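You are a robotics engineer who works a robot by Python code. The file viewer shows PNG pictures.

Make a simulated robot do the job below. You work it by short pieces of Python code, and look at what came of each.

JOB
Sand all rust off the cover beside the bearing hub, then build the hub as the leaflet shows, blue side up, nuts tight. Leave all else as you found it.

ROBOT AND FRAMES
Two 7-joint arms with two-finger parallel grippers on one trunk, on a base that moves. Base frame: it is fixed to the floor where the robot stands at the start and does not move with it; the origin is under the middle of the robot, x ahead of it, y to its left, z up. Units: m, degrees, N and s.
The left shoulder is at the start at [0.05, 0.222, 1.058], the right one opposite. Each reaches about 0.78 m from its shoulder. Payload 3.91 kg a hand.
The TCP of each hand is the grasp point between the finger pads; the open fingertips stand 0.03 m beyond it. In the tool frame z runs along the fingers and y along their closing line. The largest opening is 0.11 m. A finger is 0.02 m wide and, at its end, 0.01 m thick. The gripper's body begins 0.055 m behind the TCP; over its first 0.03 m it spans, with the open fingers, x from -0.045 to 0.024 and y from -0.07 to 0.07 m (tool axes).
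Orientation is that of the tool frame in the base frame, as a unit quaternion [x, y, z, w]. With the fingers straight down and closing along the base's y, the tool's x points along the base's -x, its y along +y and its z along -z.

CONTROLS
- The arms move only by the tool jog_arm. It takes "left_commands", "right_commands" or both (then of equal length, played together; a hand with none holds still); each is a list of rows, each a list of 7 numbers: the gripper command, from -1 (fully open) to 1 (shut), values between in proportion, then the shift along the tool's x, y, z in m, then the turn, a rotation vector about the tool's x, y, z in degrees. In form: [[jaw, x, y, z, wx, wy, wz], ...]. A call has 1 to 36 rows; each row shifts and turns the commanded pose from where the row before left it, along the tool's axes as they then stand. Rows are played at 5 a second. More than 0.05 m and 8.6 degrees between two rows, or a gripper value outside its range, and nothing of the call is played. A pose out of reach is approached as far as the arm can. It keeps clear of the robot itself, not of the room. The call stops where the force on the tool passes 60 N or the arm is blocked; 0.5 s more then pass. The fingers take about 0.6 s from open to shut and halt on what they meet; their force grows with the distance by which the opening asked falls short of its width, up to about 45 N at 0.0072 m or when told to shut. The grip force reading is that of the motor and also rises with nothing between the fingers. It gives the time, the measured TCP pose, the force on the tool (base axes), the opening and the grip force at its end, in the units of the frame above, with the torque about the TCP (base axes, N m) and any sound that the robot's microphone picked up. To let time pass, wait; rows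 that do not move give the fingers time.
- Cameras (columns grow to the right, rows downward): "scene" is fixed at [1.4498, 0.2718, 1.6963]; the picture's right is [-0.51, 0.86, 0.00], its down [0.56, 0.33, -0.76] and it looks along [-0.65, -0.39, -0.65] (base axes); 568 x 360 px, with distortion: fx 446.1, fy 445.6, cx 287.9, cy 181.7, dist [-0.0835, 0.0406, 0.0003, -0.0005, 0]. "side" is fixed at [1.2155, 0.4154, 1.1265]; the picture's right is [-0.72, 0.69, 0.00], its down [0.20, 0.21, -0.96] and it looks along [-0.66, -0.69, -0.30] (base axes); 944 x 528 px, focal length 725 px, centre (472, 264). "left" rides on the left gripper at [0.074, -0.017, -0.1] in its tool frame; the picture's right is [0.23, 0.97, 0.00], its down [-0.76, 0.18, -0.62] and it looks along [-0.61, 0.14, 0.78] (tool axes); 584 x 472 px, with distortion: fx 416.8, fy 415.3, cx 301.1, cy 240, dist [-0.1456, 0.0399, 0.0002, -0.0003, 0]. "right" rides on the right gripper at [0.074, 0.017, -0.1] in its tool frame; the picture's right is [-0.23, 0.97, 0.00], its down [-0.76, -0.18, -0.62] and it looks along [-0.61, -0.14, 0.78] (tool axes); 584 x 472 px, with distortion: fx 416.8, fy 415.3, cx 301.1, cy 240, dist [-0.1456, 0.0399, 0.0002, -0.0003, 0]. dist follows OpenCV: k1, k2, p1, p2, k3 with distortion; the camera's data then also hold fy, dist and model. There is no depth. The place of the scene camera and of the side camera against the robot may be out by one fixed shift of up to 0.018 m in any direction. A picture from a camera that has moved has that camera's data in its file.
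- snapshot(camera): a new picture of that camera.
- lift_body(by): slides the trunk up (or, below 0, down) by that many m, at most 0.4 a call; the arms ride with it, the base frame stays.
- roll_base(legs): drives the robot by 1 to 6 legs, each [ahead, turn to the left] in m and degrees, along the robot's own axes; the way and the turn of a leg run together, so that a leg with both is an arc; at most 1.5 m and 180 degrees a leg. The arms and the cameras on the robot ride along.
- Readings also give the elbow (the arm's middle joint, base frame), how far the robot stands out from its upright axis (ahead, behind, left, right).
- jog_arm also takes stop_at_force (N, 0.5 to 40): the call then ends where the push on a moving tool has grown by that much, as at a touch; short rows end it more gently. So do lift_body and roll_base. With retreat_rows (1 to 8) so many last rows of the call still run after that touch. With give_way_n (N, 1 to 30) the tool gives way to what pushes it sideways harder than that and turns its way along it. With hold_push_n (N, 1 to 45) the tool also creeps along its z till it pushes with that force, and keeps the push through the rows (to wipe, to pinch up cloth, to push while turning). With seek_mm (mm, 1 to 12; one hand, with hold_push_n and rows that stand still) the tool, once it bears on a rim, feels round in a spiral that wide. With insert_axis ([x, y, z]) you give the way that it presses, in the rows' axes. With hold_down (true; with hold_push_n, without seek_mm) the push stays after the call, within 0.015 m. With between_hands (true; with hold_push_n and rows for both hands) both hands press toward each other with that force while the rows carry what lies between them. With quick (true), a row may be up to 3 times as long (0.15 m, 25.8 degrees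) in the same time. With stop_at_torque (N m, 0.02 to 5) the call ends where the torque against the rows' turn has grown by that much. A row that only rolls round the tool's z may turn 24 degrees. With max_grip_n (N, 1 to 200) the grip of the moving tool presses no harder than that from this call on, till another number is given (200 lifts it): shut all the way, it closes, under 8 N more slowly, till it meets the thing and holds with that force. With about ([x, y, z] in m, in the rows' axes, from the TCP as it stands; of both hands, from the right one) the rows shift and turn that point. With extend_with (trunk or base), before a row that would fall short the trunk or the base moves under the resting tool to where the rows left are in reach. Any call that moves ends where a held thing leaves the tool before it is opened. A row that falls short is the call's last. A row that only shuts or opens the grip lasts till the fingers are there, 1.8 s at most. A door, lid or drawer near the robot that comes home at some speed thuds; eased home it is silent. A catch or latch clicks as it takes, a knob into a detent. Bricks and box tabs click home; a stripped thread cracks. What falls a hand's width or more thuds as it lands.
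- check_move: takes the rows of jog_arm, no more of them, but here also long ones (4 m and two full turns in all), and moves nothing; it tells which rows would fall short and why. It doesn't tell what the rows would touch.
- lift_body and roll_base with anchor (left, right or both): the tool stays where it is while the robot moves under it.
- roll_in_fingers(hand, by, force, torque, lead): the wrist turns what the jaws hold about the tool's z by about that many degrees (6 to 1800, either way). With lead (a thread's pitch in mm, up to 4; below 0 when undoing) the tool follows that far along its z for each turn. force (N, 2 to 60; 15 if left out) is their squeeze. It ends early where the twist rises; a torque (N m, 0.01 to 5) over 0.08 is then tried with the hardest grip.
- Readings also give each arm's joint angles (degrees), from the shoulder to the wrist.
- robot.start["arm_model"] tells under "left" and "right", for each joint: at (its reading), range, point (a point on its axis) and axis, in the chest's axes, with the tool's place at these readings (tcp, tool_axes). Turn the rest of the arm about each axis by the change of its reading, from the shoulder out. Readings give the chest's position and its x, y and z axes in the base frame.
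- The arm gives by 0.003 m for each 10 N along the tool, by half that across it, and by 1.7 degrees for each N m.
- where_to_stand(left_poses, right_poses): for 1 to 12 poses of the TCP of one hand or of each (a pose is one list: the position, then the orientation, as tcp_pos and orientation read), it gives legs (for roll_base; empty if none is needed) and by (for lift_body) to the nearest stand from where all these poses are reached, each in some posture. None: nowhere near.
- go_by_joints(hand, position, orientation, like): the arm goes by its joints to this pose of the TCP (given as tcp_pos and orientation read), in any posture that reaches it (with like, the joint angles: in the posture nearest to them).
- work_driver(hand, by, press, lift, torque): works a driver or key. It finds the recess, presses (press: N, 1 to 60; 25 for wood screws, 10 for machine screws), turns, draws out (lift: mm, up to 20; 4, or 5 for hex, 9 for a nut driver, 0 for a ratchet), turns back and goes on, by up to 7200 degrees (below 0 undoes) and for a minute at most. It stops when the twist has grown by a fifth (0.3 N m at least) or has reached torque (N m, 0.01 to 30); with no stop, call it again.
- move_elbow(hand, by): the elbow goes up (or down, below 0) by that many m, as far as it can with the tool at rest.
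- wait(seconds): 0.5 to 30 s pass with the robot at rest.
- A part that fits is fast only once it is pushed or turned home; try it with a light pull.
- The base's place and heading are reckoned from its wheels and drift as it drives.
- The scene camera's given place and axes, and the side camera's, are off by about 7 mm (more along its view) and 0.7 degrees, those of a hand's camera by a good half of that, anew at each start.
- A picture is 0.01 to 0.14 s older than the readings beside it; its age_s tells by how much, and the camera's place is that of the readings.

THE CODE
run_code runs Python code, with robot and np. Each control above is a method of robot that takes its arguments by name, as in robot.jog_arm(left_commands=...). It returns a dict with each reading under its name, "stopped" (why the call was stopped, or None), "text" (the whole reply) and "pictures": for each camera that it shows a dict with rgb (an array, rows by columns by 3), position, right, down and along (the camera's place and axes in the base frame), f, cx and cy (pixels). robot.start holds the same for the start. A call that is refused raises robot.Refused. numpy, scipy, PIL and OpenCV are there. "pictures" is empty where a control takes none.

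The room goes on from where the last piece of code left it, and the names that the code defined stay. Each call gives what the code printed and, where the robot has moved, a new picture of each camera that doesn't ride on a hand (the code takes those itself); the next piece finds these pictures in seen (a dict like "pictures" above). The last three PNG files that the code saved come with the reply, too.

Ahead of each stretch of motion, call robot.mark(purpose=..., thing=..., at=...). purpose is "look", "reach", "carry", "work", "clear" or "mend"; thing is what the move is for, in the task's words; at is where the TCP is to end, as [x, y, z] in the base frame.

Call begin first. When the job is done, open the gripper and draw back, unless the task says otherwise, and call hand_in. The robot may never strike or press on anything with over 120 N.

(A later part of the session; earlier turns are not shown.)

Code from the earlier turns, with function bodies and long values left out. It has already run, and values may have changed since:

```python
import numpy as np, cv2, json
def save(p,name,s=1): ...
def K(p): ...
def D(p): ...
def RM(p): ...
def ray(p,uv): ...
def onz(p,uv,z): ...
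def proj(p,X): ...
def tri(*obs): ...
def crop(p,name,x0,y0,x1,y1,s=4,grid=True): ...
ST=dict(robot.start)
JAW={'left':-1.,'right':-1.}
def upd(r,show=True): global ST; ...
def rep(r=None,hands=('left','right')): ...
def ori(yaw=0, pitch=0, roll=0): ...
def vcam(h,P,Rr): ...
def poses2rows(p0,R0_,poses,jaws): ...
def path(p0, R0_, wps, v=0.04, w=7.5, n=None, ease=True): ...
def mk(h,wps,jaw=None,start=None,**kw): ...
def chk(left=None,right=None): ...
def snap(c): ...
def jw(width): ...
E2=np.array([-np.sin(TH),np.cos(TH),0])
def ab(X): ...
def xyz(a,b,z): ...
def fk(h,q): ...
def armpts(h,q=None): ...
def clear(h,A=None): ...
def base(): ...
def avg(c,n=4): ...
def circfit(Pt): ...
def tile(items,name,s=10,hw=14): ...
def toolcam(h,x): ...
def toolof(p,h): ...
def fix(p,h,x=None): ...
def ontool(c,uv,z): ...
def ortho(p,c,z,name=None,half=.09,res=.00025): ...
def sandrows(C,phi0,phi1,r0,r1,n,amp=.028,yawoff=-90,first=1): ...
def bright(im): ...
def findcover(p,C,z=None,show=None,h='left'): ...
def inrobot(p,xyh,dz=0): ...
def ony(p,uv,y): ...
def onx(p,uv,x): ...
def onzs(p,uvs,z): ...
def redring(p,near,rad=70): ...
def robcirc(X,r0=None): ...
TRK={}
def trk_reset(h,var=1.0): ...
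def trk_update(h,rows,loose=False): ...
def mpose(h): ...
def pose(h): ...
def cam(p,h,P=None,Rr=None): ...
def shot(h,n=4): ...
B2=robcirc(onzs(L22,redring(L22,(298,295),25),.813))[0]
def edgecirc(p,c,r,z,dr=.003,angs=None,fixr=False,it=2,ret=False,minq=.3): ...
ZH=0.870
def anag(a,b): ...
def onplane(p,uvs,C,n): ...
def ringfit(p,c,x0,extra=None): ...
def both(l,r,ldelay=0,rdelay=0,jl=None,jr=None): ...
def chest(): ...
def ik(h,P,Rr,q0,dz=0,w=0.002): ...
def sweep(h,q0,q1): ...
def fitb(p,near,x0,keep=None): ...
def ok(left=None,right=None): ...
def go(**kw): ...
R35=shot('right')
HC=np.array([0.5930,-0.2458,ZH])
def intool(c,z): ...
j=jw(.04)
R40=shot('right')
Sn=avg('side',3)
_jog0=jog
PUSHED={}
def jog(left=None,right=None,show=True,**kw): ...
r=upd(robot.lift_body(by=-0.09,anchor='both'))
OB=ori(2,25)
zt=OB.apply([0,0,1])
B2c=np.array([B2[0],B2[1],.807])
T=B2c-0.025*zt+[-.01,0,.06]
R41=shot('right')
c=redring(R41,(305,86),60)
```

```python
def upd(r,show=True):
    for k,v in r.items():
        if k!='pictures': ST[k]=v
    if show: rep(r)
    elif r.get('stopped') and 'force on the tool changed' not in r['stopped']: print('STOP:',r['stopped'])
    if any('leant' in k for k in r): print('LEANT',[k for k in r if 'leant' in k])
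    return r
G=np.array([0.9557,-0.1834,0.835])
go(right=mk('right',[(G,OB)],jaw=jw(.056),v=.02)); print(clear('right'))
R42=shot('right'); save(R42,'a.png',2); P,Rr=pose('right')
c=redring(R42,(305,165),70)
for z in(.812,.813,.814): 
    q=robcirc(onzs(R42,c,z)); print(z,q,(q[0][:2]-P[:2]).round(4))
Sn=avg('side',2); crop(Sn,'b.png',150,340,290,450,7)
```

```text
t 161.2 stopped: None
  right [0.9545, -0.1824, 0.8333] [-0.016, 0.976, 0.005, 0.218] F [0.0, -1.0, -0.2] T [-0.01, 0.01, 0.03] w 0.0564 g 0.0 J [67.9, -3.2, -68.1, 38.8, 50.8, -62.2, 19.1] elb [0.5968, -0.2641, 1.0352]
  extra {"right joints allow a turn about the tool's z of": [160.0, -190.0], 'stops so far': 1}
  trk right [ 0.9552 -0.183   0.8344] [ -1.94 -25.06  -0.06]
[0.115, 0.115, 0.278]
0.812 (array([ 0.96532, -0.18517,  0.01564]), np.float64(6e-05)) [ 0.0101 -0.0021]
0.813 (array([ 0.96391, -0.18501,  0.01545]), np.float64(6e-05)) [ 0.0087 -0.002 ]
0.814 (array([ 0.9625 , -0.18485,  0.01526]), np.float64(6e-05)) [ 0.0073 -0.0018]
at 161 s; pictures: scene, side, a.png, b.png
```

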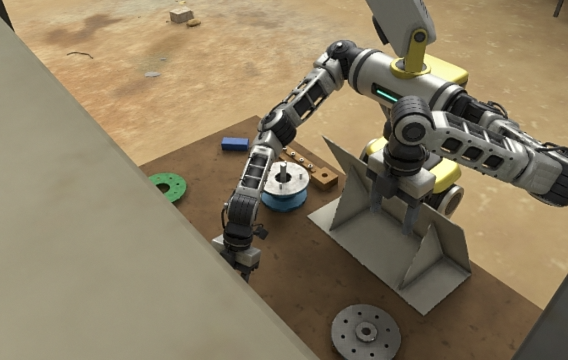

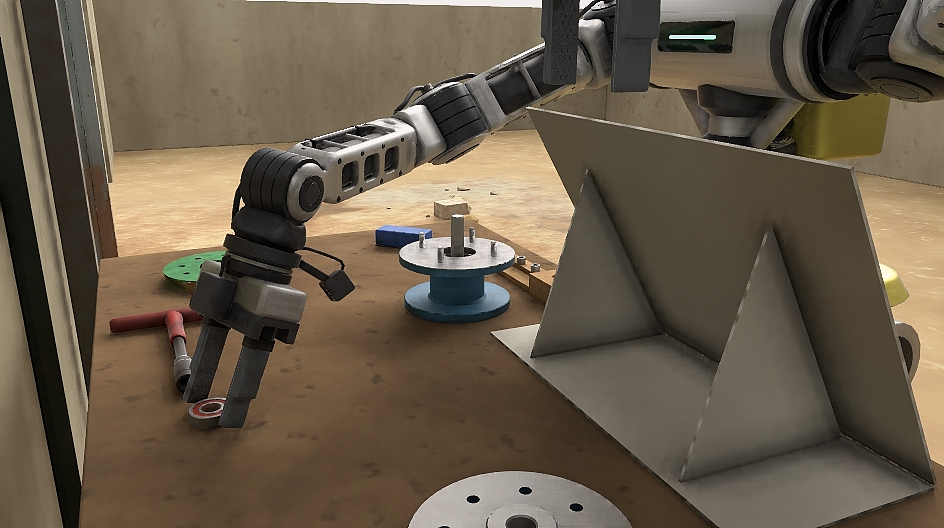

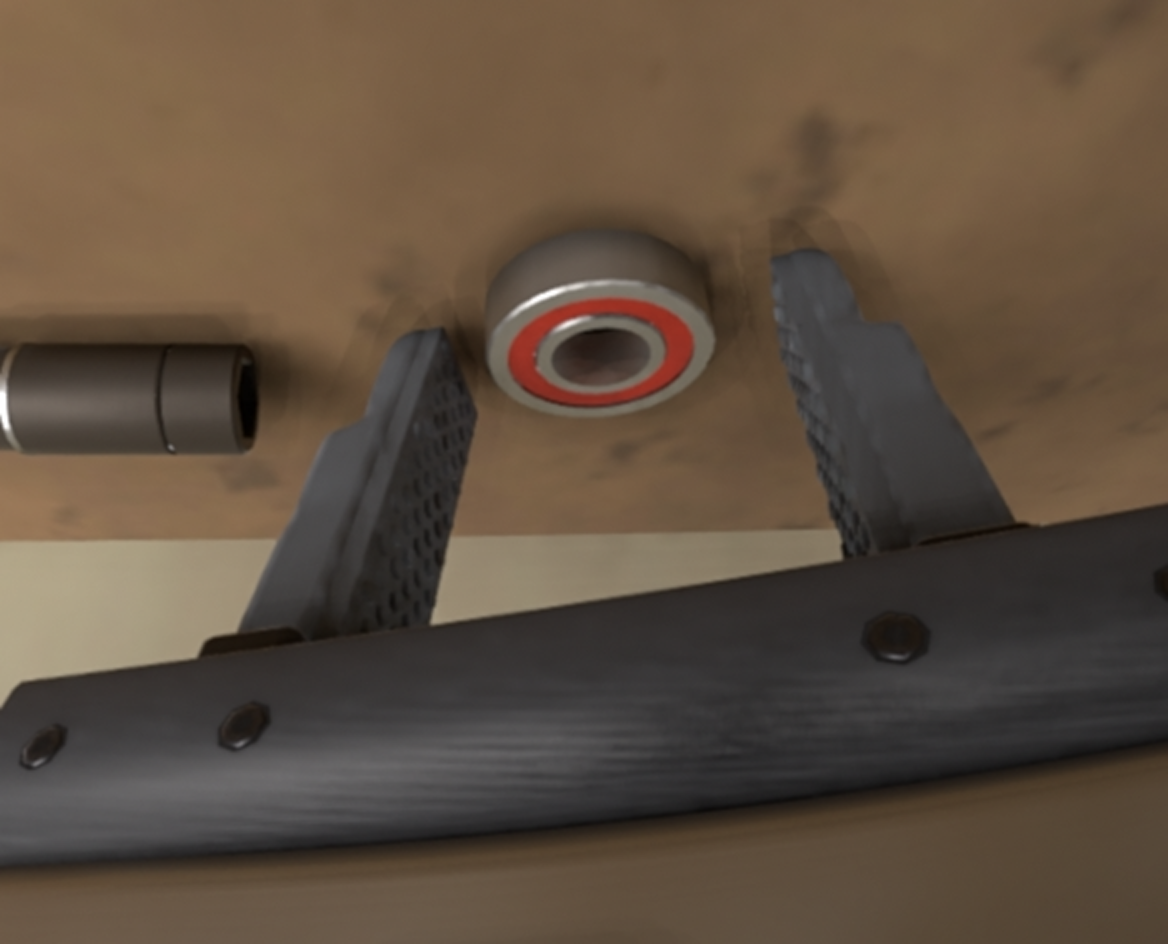

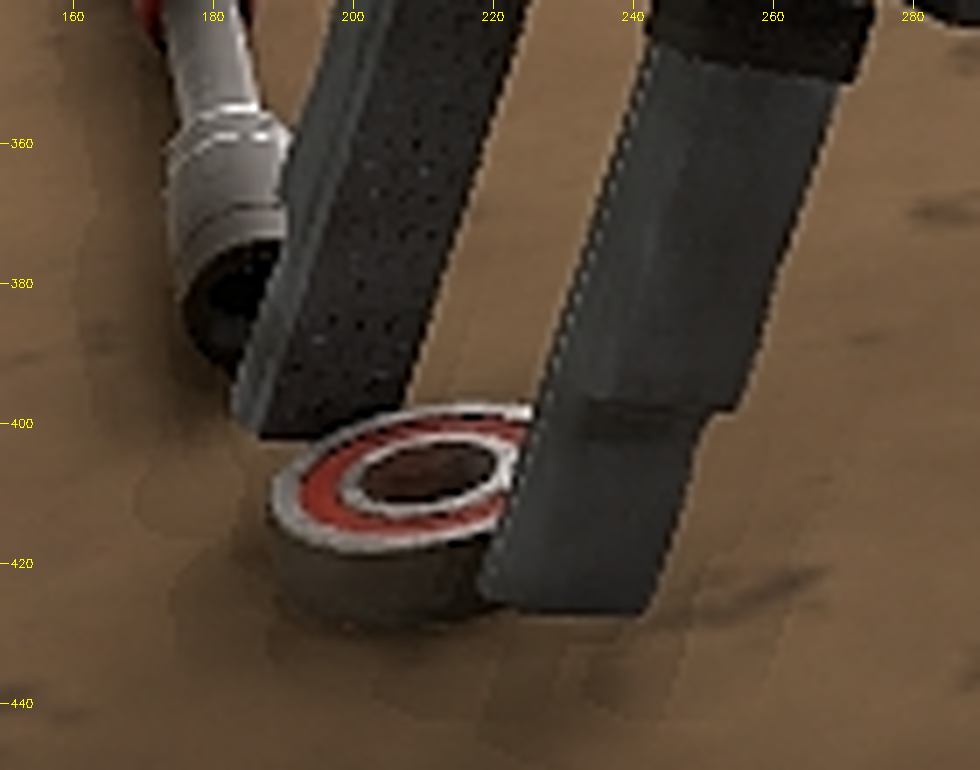

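```python
jog(right=[[jw(.052),0,-.0022,0,0,0,0],[1,0,0,0,0,0,0]])
P,Rr=pose('right'); R43=shot('right'); print(fitb(R43,(305,177),[.9639,-.185,.813,0,0]))
robot.mark(purpose='carry',thing='second bearing over the shaft',at=[0.592,-0.254,0.912])
OH=ori(69.6,25)
Th=np.array([0.5935,-0.2460,0.985])-0.0087*E2
rows=mk('right',[(P+[-.005,0,.05],OB),(xyz(.80,.02,.96),ori(35,25)),(Th,OH)],v=.04)
go(right=rows); print(clear('right'),[ab(x) for x in armpts('right')[[1,3,5]]])
R44=shot('right'); save(R44,'a.png',2); Sn=avg('side',3); crop(Sn,'b.png',400,150,520,280,8)
```

```text
t 162.2 stopped: None
  right [0.9562, -0.1837, 0.8342] [-0.017, 0.976, 0.005, 0.217] F [-0.7, 0.4, 0.6] T [0.0, 0.0, -0.01] w 0.0385 g 45.1 J [68.1, -3.4, -67.9, 37.8, 51.0, -62.2, 18.4] elb [0.5976, -0.2617, 1.038]
  extra {"right joints allow a turn about the tool's z of": [160.0, -190.0], 'stops so far': 1}
  trk right [ 0.9556 -0.1848  0.8343] [ -1.95 -25.07  -0.09]
(array([ 0.9633, -0.1843,  0.8137]), array([ 0.002, -0.003,  1.   ]), np.float64(0.2), np.float64(3.923207404648958e-05))
t 165.4 stopped: None
  right [0.5909, -0.2522, 0.9852] [-0.556, 0.802, 0.121, 0.179] F [0.5, 0.7, -0.6] T [0.0, -0.01, 0.04] w 0.0385 g 45.0 J [55.4, 67.7, -47.9, 133.1, 98.8, -83.2, -28.0] elb [0.3398, -0.493, 1.082]
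  extra {"right joints allow a turn about the tool's z of": [200.0, -140.0], 'stops so far': 1}
  trk right [ 0.5906 -0.2535  0.9851] [-69.58 -24.99   0.07]
[0.287, 0.209, 0.123] [array([ 0.3749, -0.0763,  1.1417]), array([ 0.4898, -0.3447,  1.0808]), array([ 0.6421, -0.1114,  1.1563])]
at 165 s; pictures: scene, side, a.png, b.png
```

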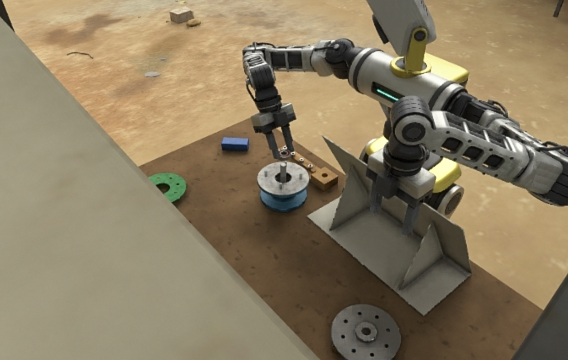

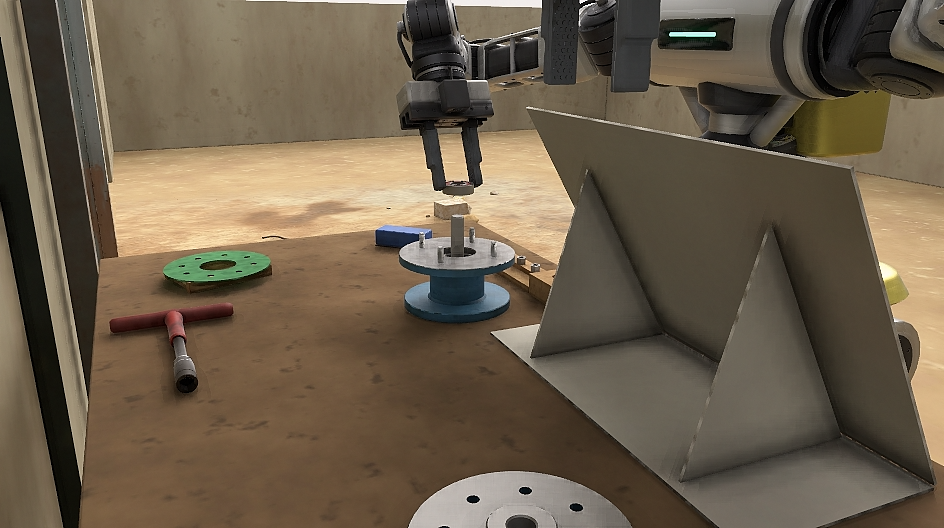

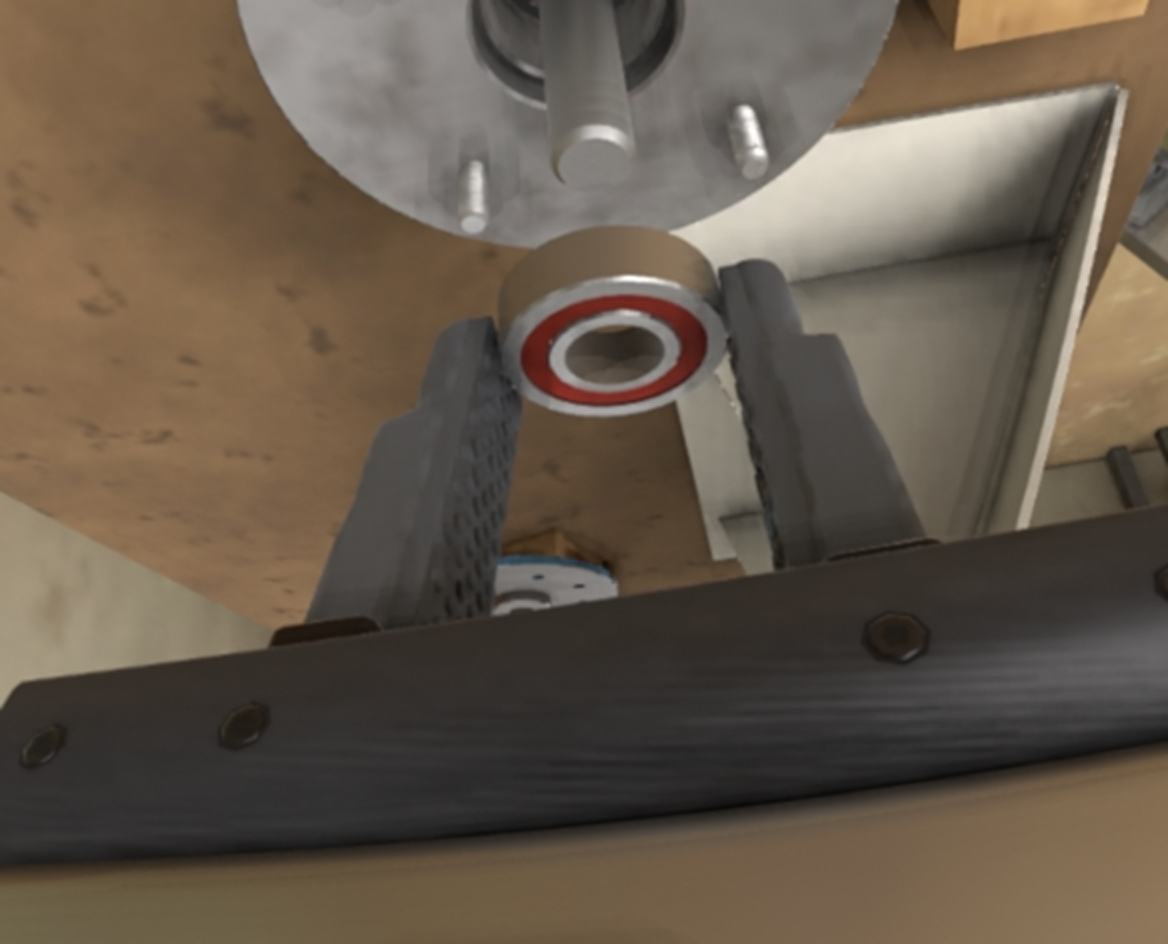

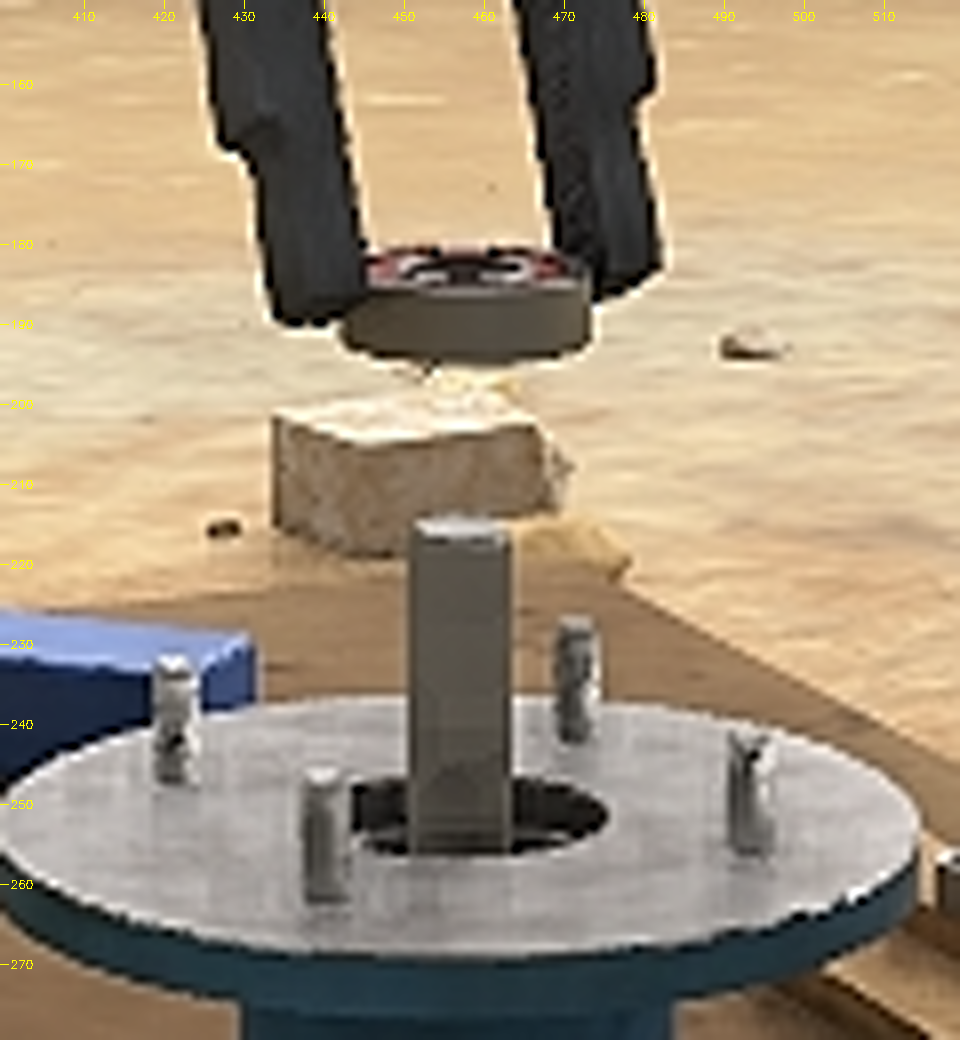

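```python
P,Rr=pose('right'); zb=P[2]-0.0213
fb=fitb(R44,(307,175),[.5935,-.246,zb,0,0]); print(fb)
cb=robcirc(onzs(R44,redring(R44,(307,175),70),zb)); print('bearing',zb,cb)
for z in(.917,.919,.921): print('shaft',z,edgecirc(R44,onz(R44,(296.5,79.5),z),.007,z,.0012))
print('rim',edgecirc(R44,HC,.0747,ZH,.006,it=4))
crop(R44,'a.png',250,40,350,110,10)
```

```text
(array([ 0.5938, -0.2451,  0.9636]), array([0.003, 0.002, 1.   ]), np.float64(0.2), np.float64(4.497518527179969e-05))
bearing 0.9637719314232882 (array([ 0.5937 , -0.24538,  0.01541]), np.float64(5e-05))
shaft 0.917 (array([ 0.5937 , -0.24454]), 0.00704, 87, 120)
shaft 0.919 (array([ 0.59144, -0.24762]), 0.00799, 71, 120)
shaft 0.921 (array([ 0.59113, -0.24917]), 0.00821, 84, 120)
rim (array([ 0.59299, -0.24501]), 0.07502, 58, 65)
at 165 s; pictures: a.png
```

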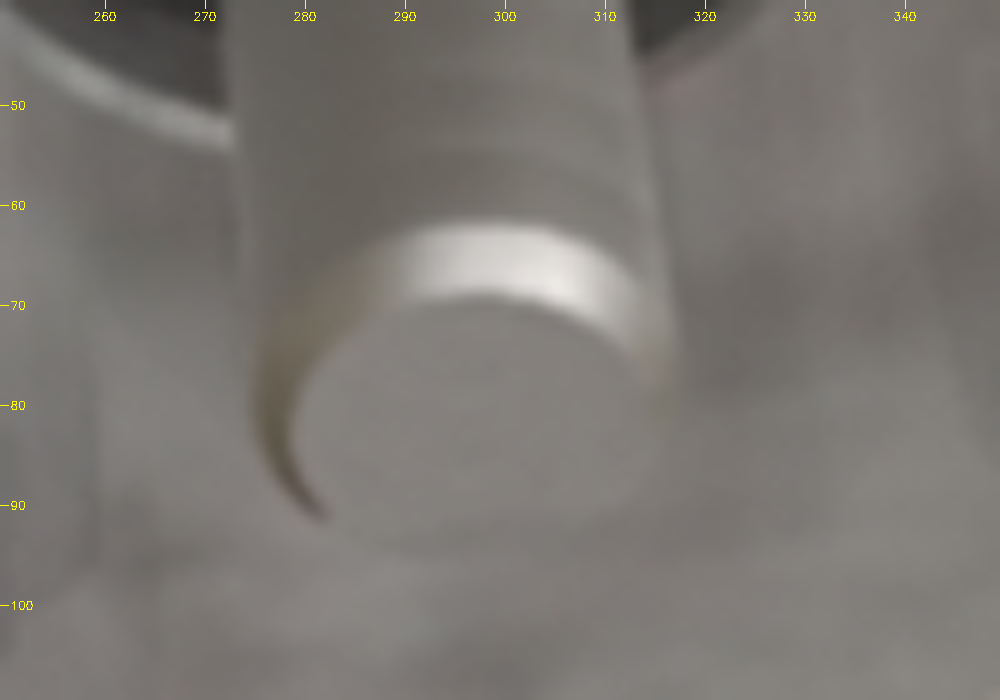

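```python
def wrow(h,d,jaw=None):
    s=pose(h)[1].inv().apply(d); return [JAW[h] if jaw is None else jaw,*map(float,s),0,0,0]
robot.mark(purpose='work',thing='slide the second bearing onto the shaft',at=[0.5906,-0.254,0.905])
jog(right=[wrow('right',[0,-.0004,-.014]),wrow('right',[0,-.0003,-.012])])
R45=shot('right'); crop(R45,'a.png',220,50,400,230,6)
r=jog(right=[wrow('right',[0,0,-.004])]*13,stop_at_force=5)
R46=shot('right'); crop(R46,'b.png',200,50,420,300,4)
```

```text
t 166.9 stopped: None
  right [0.5931, -0.2534, 0.9575] [-0.556, 0.803, 0.121, 0.179] F [0.0, -0.1, -1.4] T [0.0, 0.04, -0.02] w 0.0385 g 44.2 J [51.4, 68.4, -49.9, 133.0, 94.8, -79.7, -30.0] elb [0.3328, -0.4918, 1.0769]
  extra {"right joints allow a turn about the tool's z of": [200.0, -140.0], 'stops so far': 1}
  trk right [ 0.5913 -0.2539  0.9586] [-69.56 -24.98   0.12]
t 168.1 stopped: stopped in row 3 (right hand): the force on the tool changed by as much as was asked; the commanded pose now lies on the row's line, as far along as the tool got
  right [0.5909, -0.2541, 0.9537] [-0.556, 0.803, 0.121, 0.179] F [0.3, 0.8, 1.4] T [-0.03, 0.02, -0.01] w 0.0385 g 44.5 J [54.2, 69.1, -53.4, 133.0, 95.1, -78.2, -30.1] elb [0.3301, -0.4931, 1.0774]
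  extra {"right joints allow a turn about the tool's z of": [200.0, -140.0], 'stops so far': 1, 'stopped in row 3 (right hand)': "the force on the tool changed by as much as was asked; the commanded pose now lies on the row's line, as far along as the tool got"}
  trk right [ 0.5911 -0.2542  0.9537] [-69.54 -24.98   0.15]
at 168 s; pictures: scene, side, a.png, b.png
```

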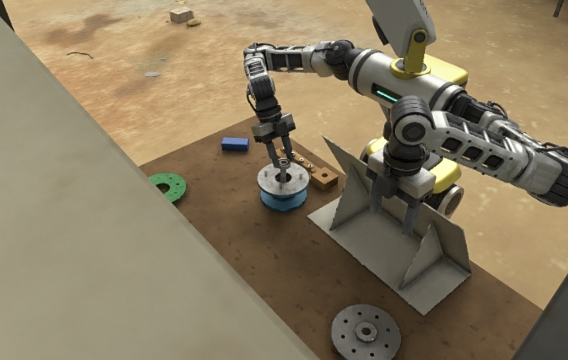

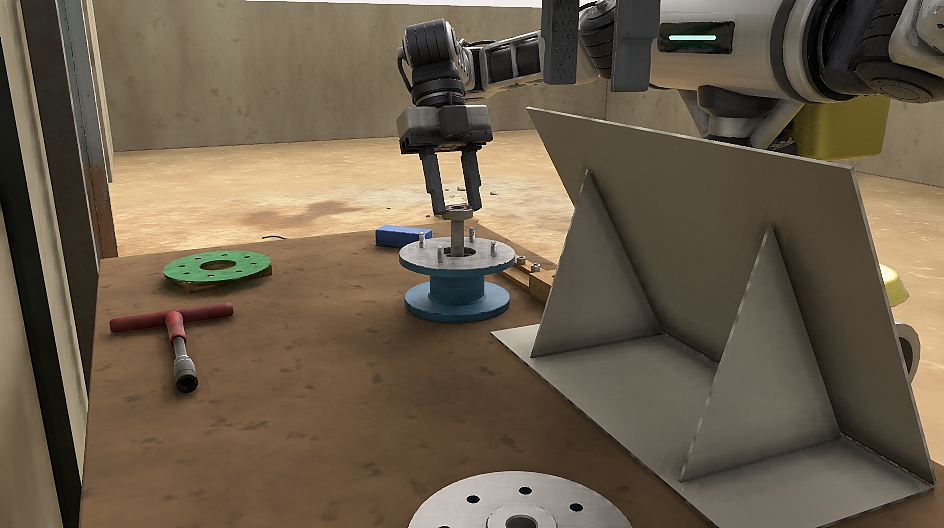

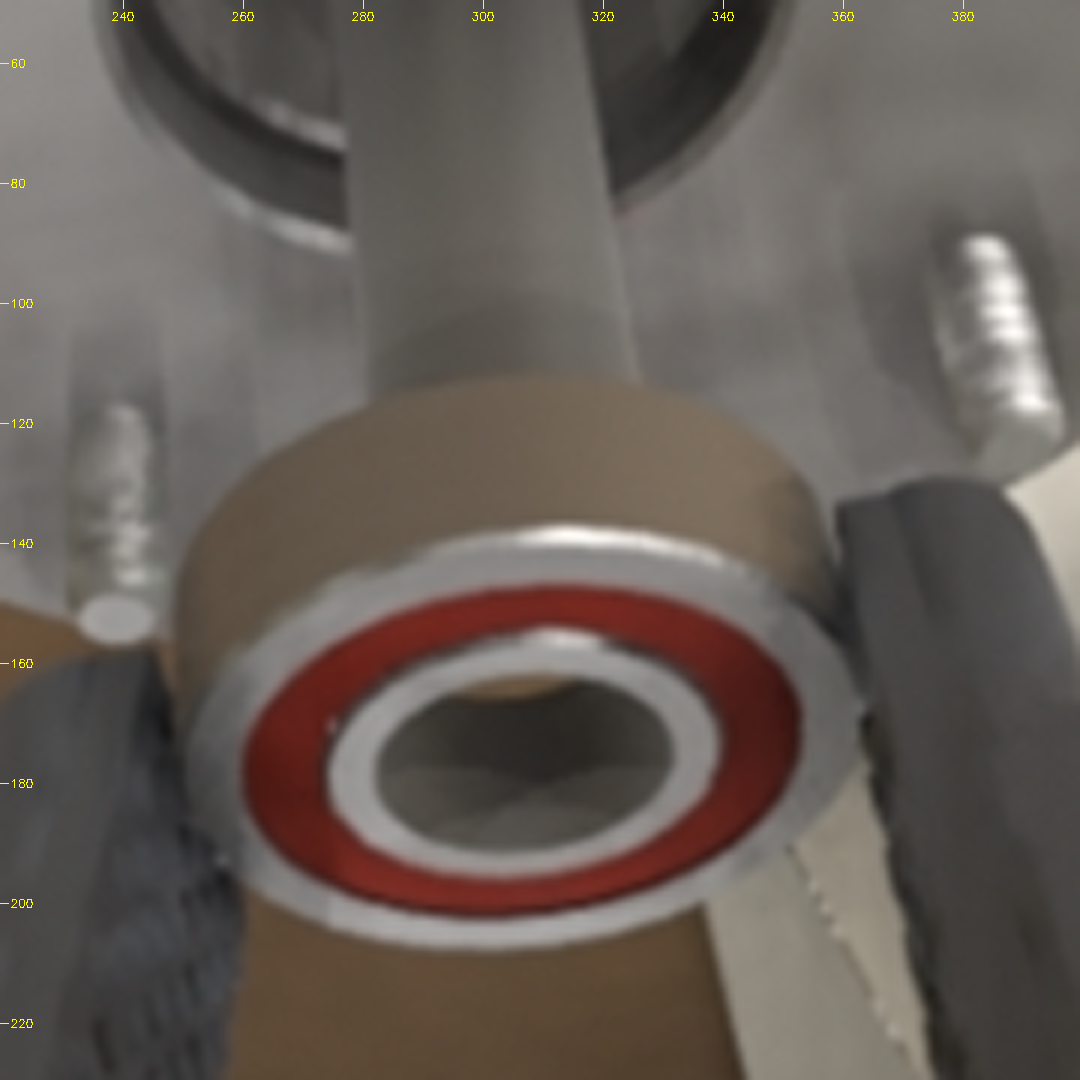

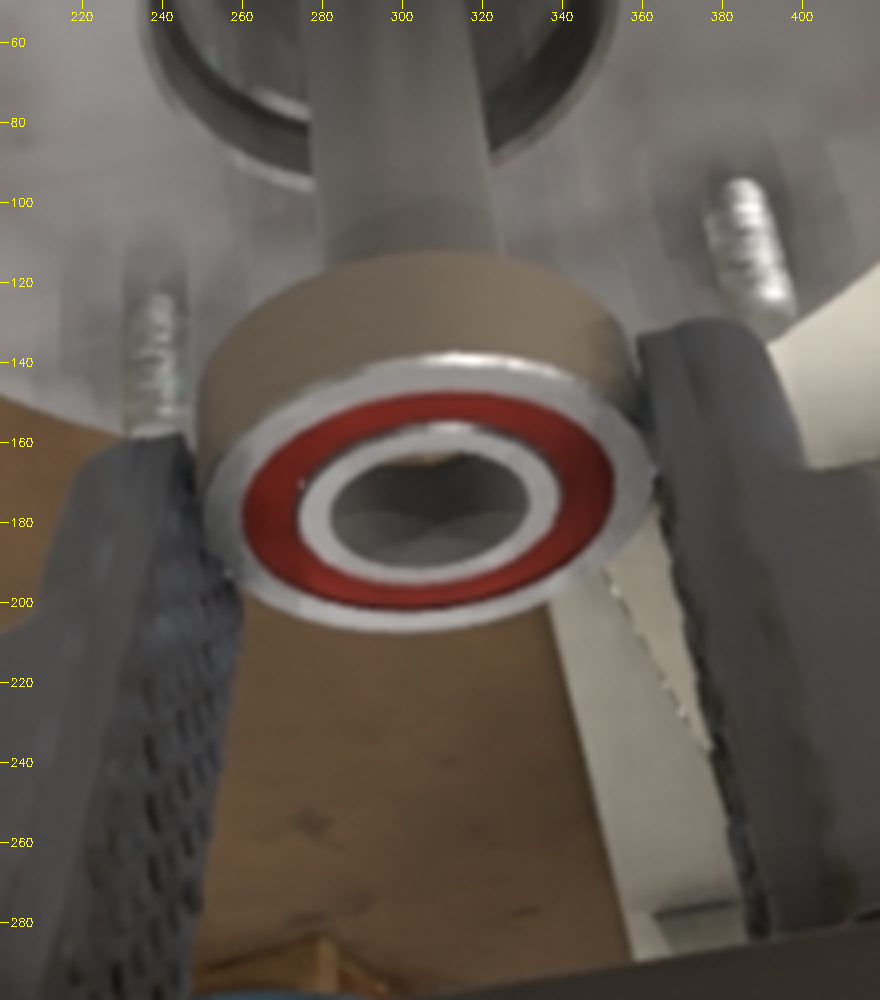

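```python
P,Rr=pose('right')
print(fitb(R46,(307,175),[.5935,-.246,P[2]-.0213,0,0]))
print('rim',edgecirc(R46,HC,.0747,ZH,.004,it=4),edgecirc(R46,HC,.0243,ZH,.002,it=3))
Sn=avg('side',6); crop(Sn,'b.png',430,195,490,240,18); Cn=avg('scene',8); crop(Cn,'a.png',268,148,298,184,25)
```

```text
(array([ 0.5944, -0.2458,  0.9322]), array([0.006, 0.011, 1.   ]), np.float64(0.7), np.float64(4.318924307592474e-05))
rim (array([ 0.59276, -0.24595]), 0.07492, 54, 73) (array([ 0.59266, -0.24693]), 0.02365, 79, 109)
at 168 s; pictures: b.png, a.png
```

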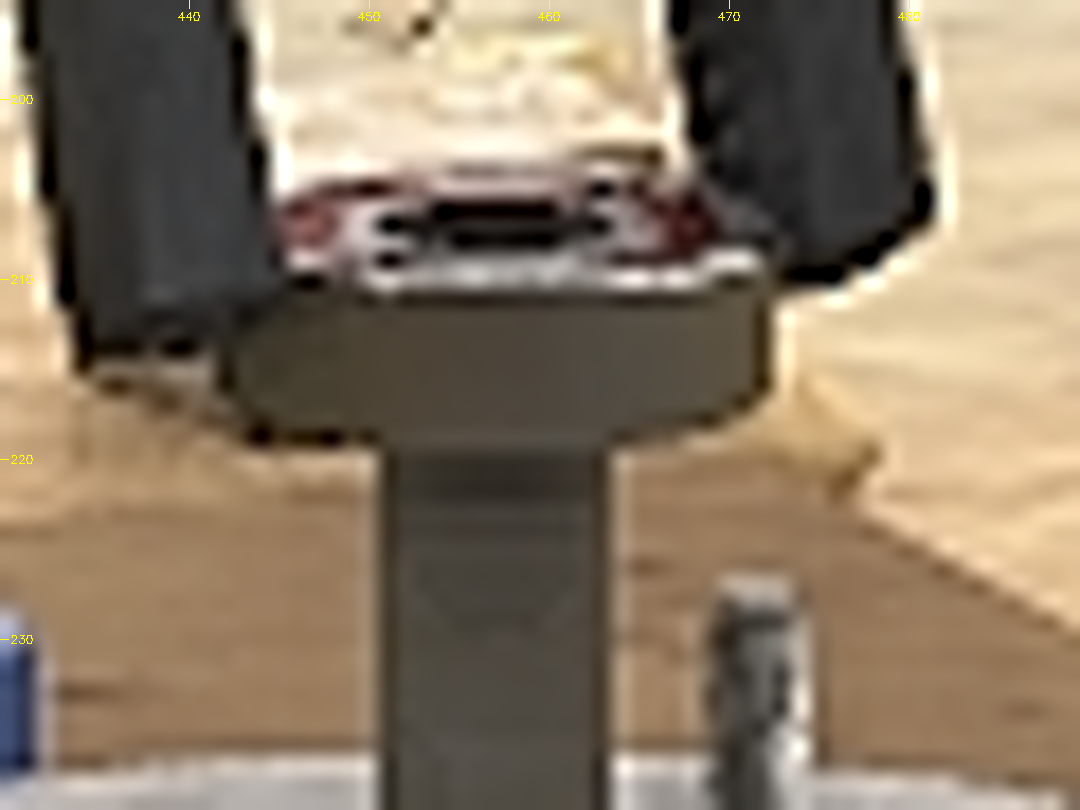

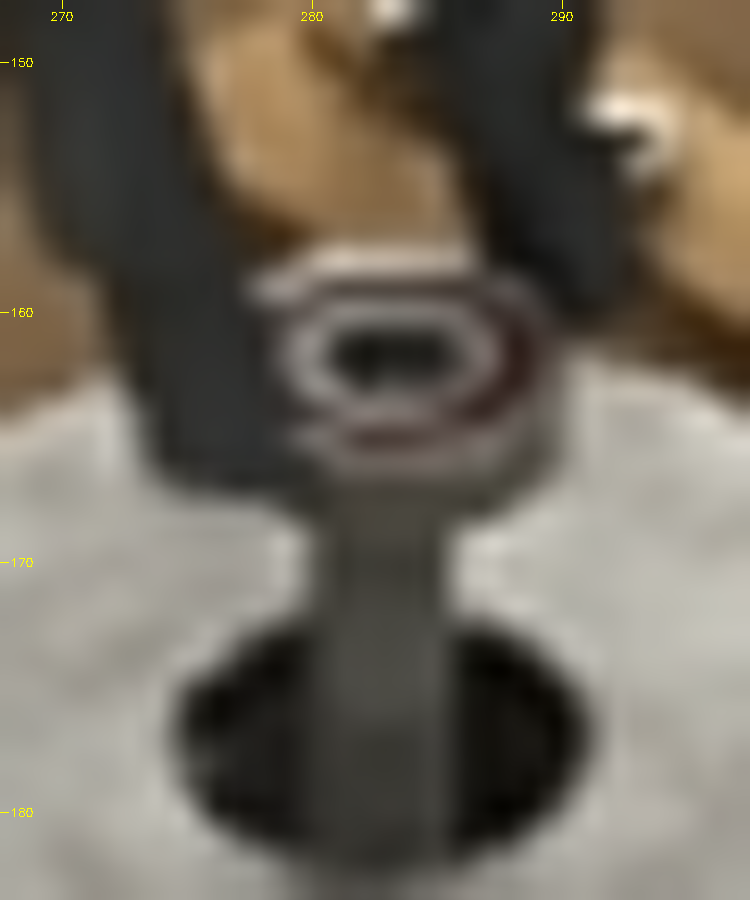

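```python
jog(right=[wrow('right',[-.0011,-.0008,.0008])])
ax=pose('right')[1].inv().apply([0,0,-1.]).tolist()
r=jog(right=[[1,0,0,0,0,0,0]]*3,hold_push_n=7,seek_mm=3,insert_axis=ax)
R47=shot('right'); crop(R47,'a.png',200,50,420,300,4); Sn=avg('side',3); crop(Sn,'b.png',410,195,510,275,10)
```

```text
t 168.5 stopped: None
  right [0.5914, -0.2558, 0.955] [-0.556, 0.803, 0.121, 0.179] F [-0.1, 0.2, -1.3] T [-0.04, -0.01, 0.02] w 0.0385 g 44.8 J [54.1, 69.6, -53.1, 133.1, 95.5, -78.2, -30.5] elb [0.3278, -0.4947, 1.0793]
  extra {"right joints allow a turn about the tool's z of": [200.0, -140.0], 'stops so far': 1}
  trk right [ 0.5903 -0.2552  0.9548] [-69.53 -24.97   0.18]
t 189.6 stopped: None
  right [0.5895, -0.257, 0.9027] [-0.564, 0.797, 0.124, 0.176] F [-5.0, -5.0, 6.4] T [-0.09, 0.24, 0.05] w 0.0383 g 45.1 J [46.4, 69.0, -56.1, 130.9, 88.2, -73.0, -35.2] elb [0.323, -0.4895, 1.0621]
  extra {'left_mean force': [0.05, -0.04, -0.01], 'right_mean force': [-0.56, -0.42, 4.65], "right joints allow a turn about the tool's z of": [200.0, -130.0], 'the right tool went since the first touch': [-0.0013, -0.0014, 0.0], 'stops so far': 1}
  trk right [ 0.5895 -0.257   0.9027] [-7.058e+01 -2.487e+01  6.000e-02]
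at 190 s; pictures: scene, side, a.png, b.png
```

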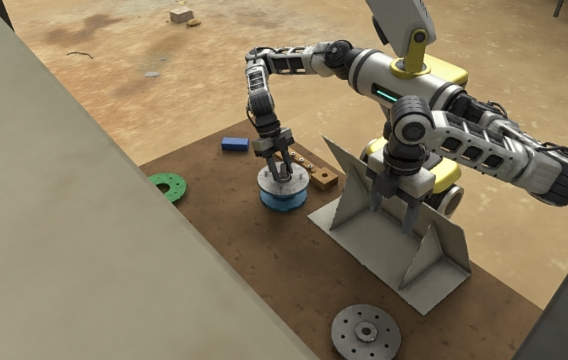

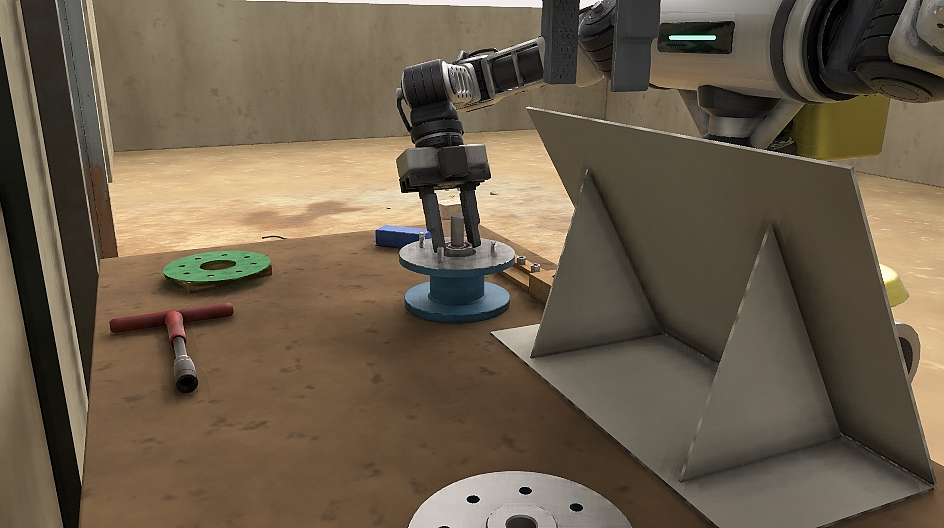

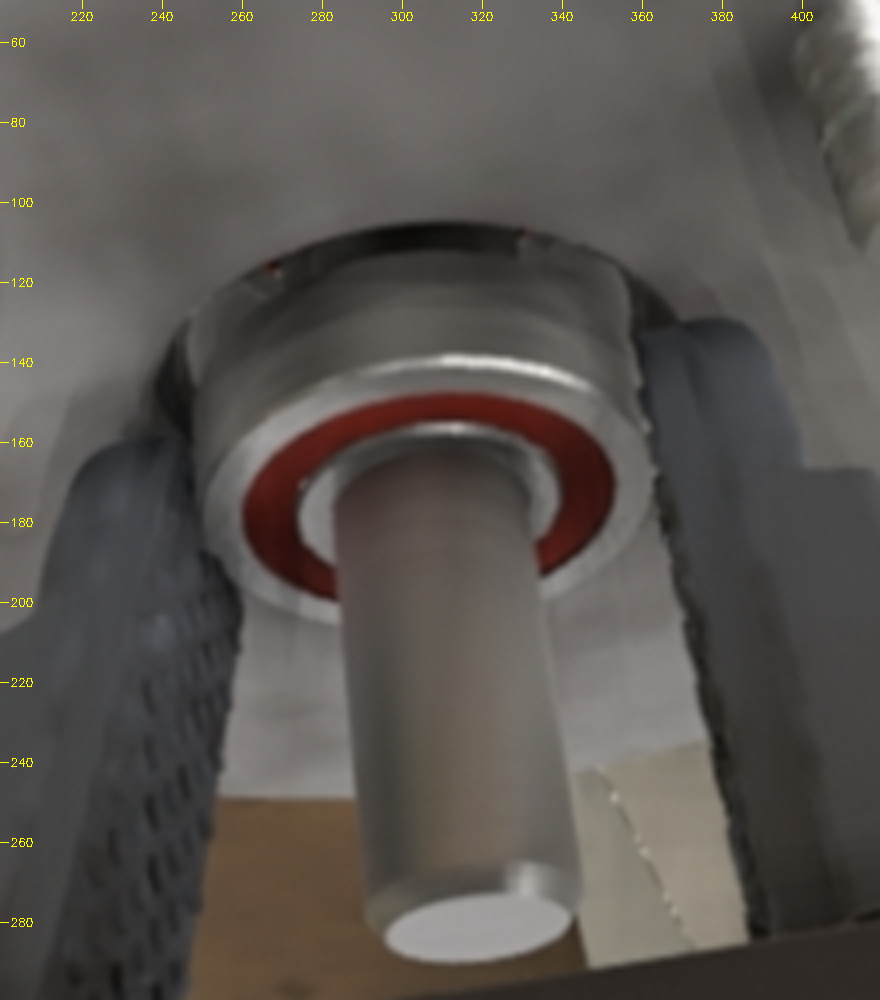

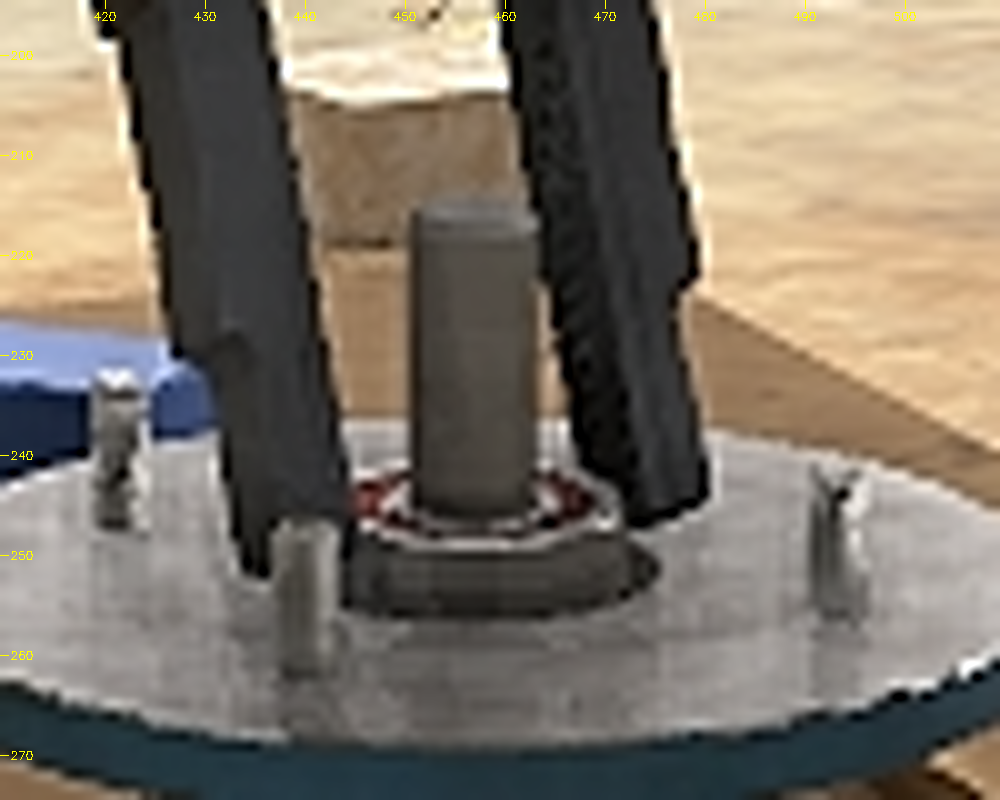

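```python
robot.mark(purpose='clear',thing='second bearing',at=[0.59,-0.257,0.975])
j=jw(.05); PUSHED['right']=False
jog(right=[wrow('right',[-.0005,-.0005,.0025]),wrow('right',[0,0,0],j),wrow('right',[0,0,0],j)]+[wrow('right',[0,0,d],j) for d in(.015,.03,.025)]); trk_reset('right')
R48=shot('right'); crop(R48,'a.png',200,0,400,150,6); Sn=avg('side',3); crop(Sn,'b.png',410,195,510,275,10); Cn=avg('scene',6); crop(Cn,'c.png',260,155,305,195,20)
```

```text
t 191.3 stopped: None
  right [0.5892, -0.2556, 0.972] [-0.565, 0.796, 0.123, 0.18] F [0.3, -0.5, -1.1] T [0.02, -0.01, -0.02] w 0.0505 g 0.0 J [54.8, 68.8, -49.6, 132.9, 98.4, -81.4, -30.6] elb [0.3325, -0.4943, 1.0796]
  extra {"right joints allow a turn about the tool's z of": [200.0, -140.0], 'stops so far': 1}
  trk right [ 0.5891 -0.2565  0.9735] [-70.71 -25.03   0.27]
at 191 s; pictures: scene, side, a.png, b.png, c.png
```

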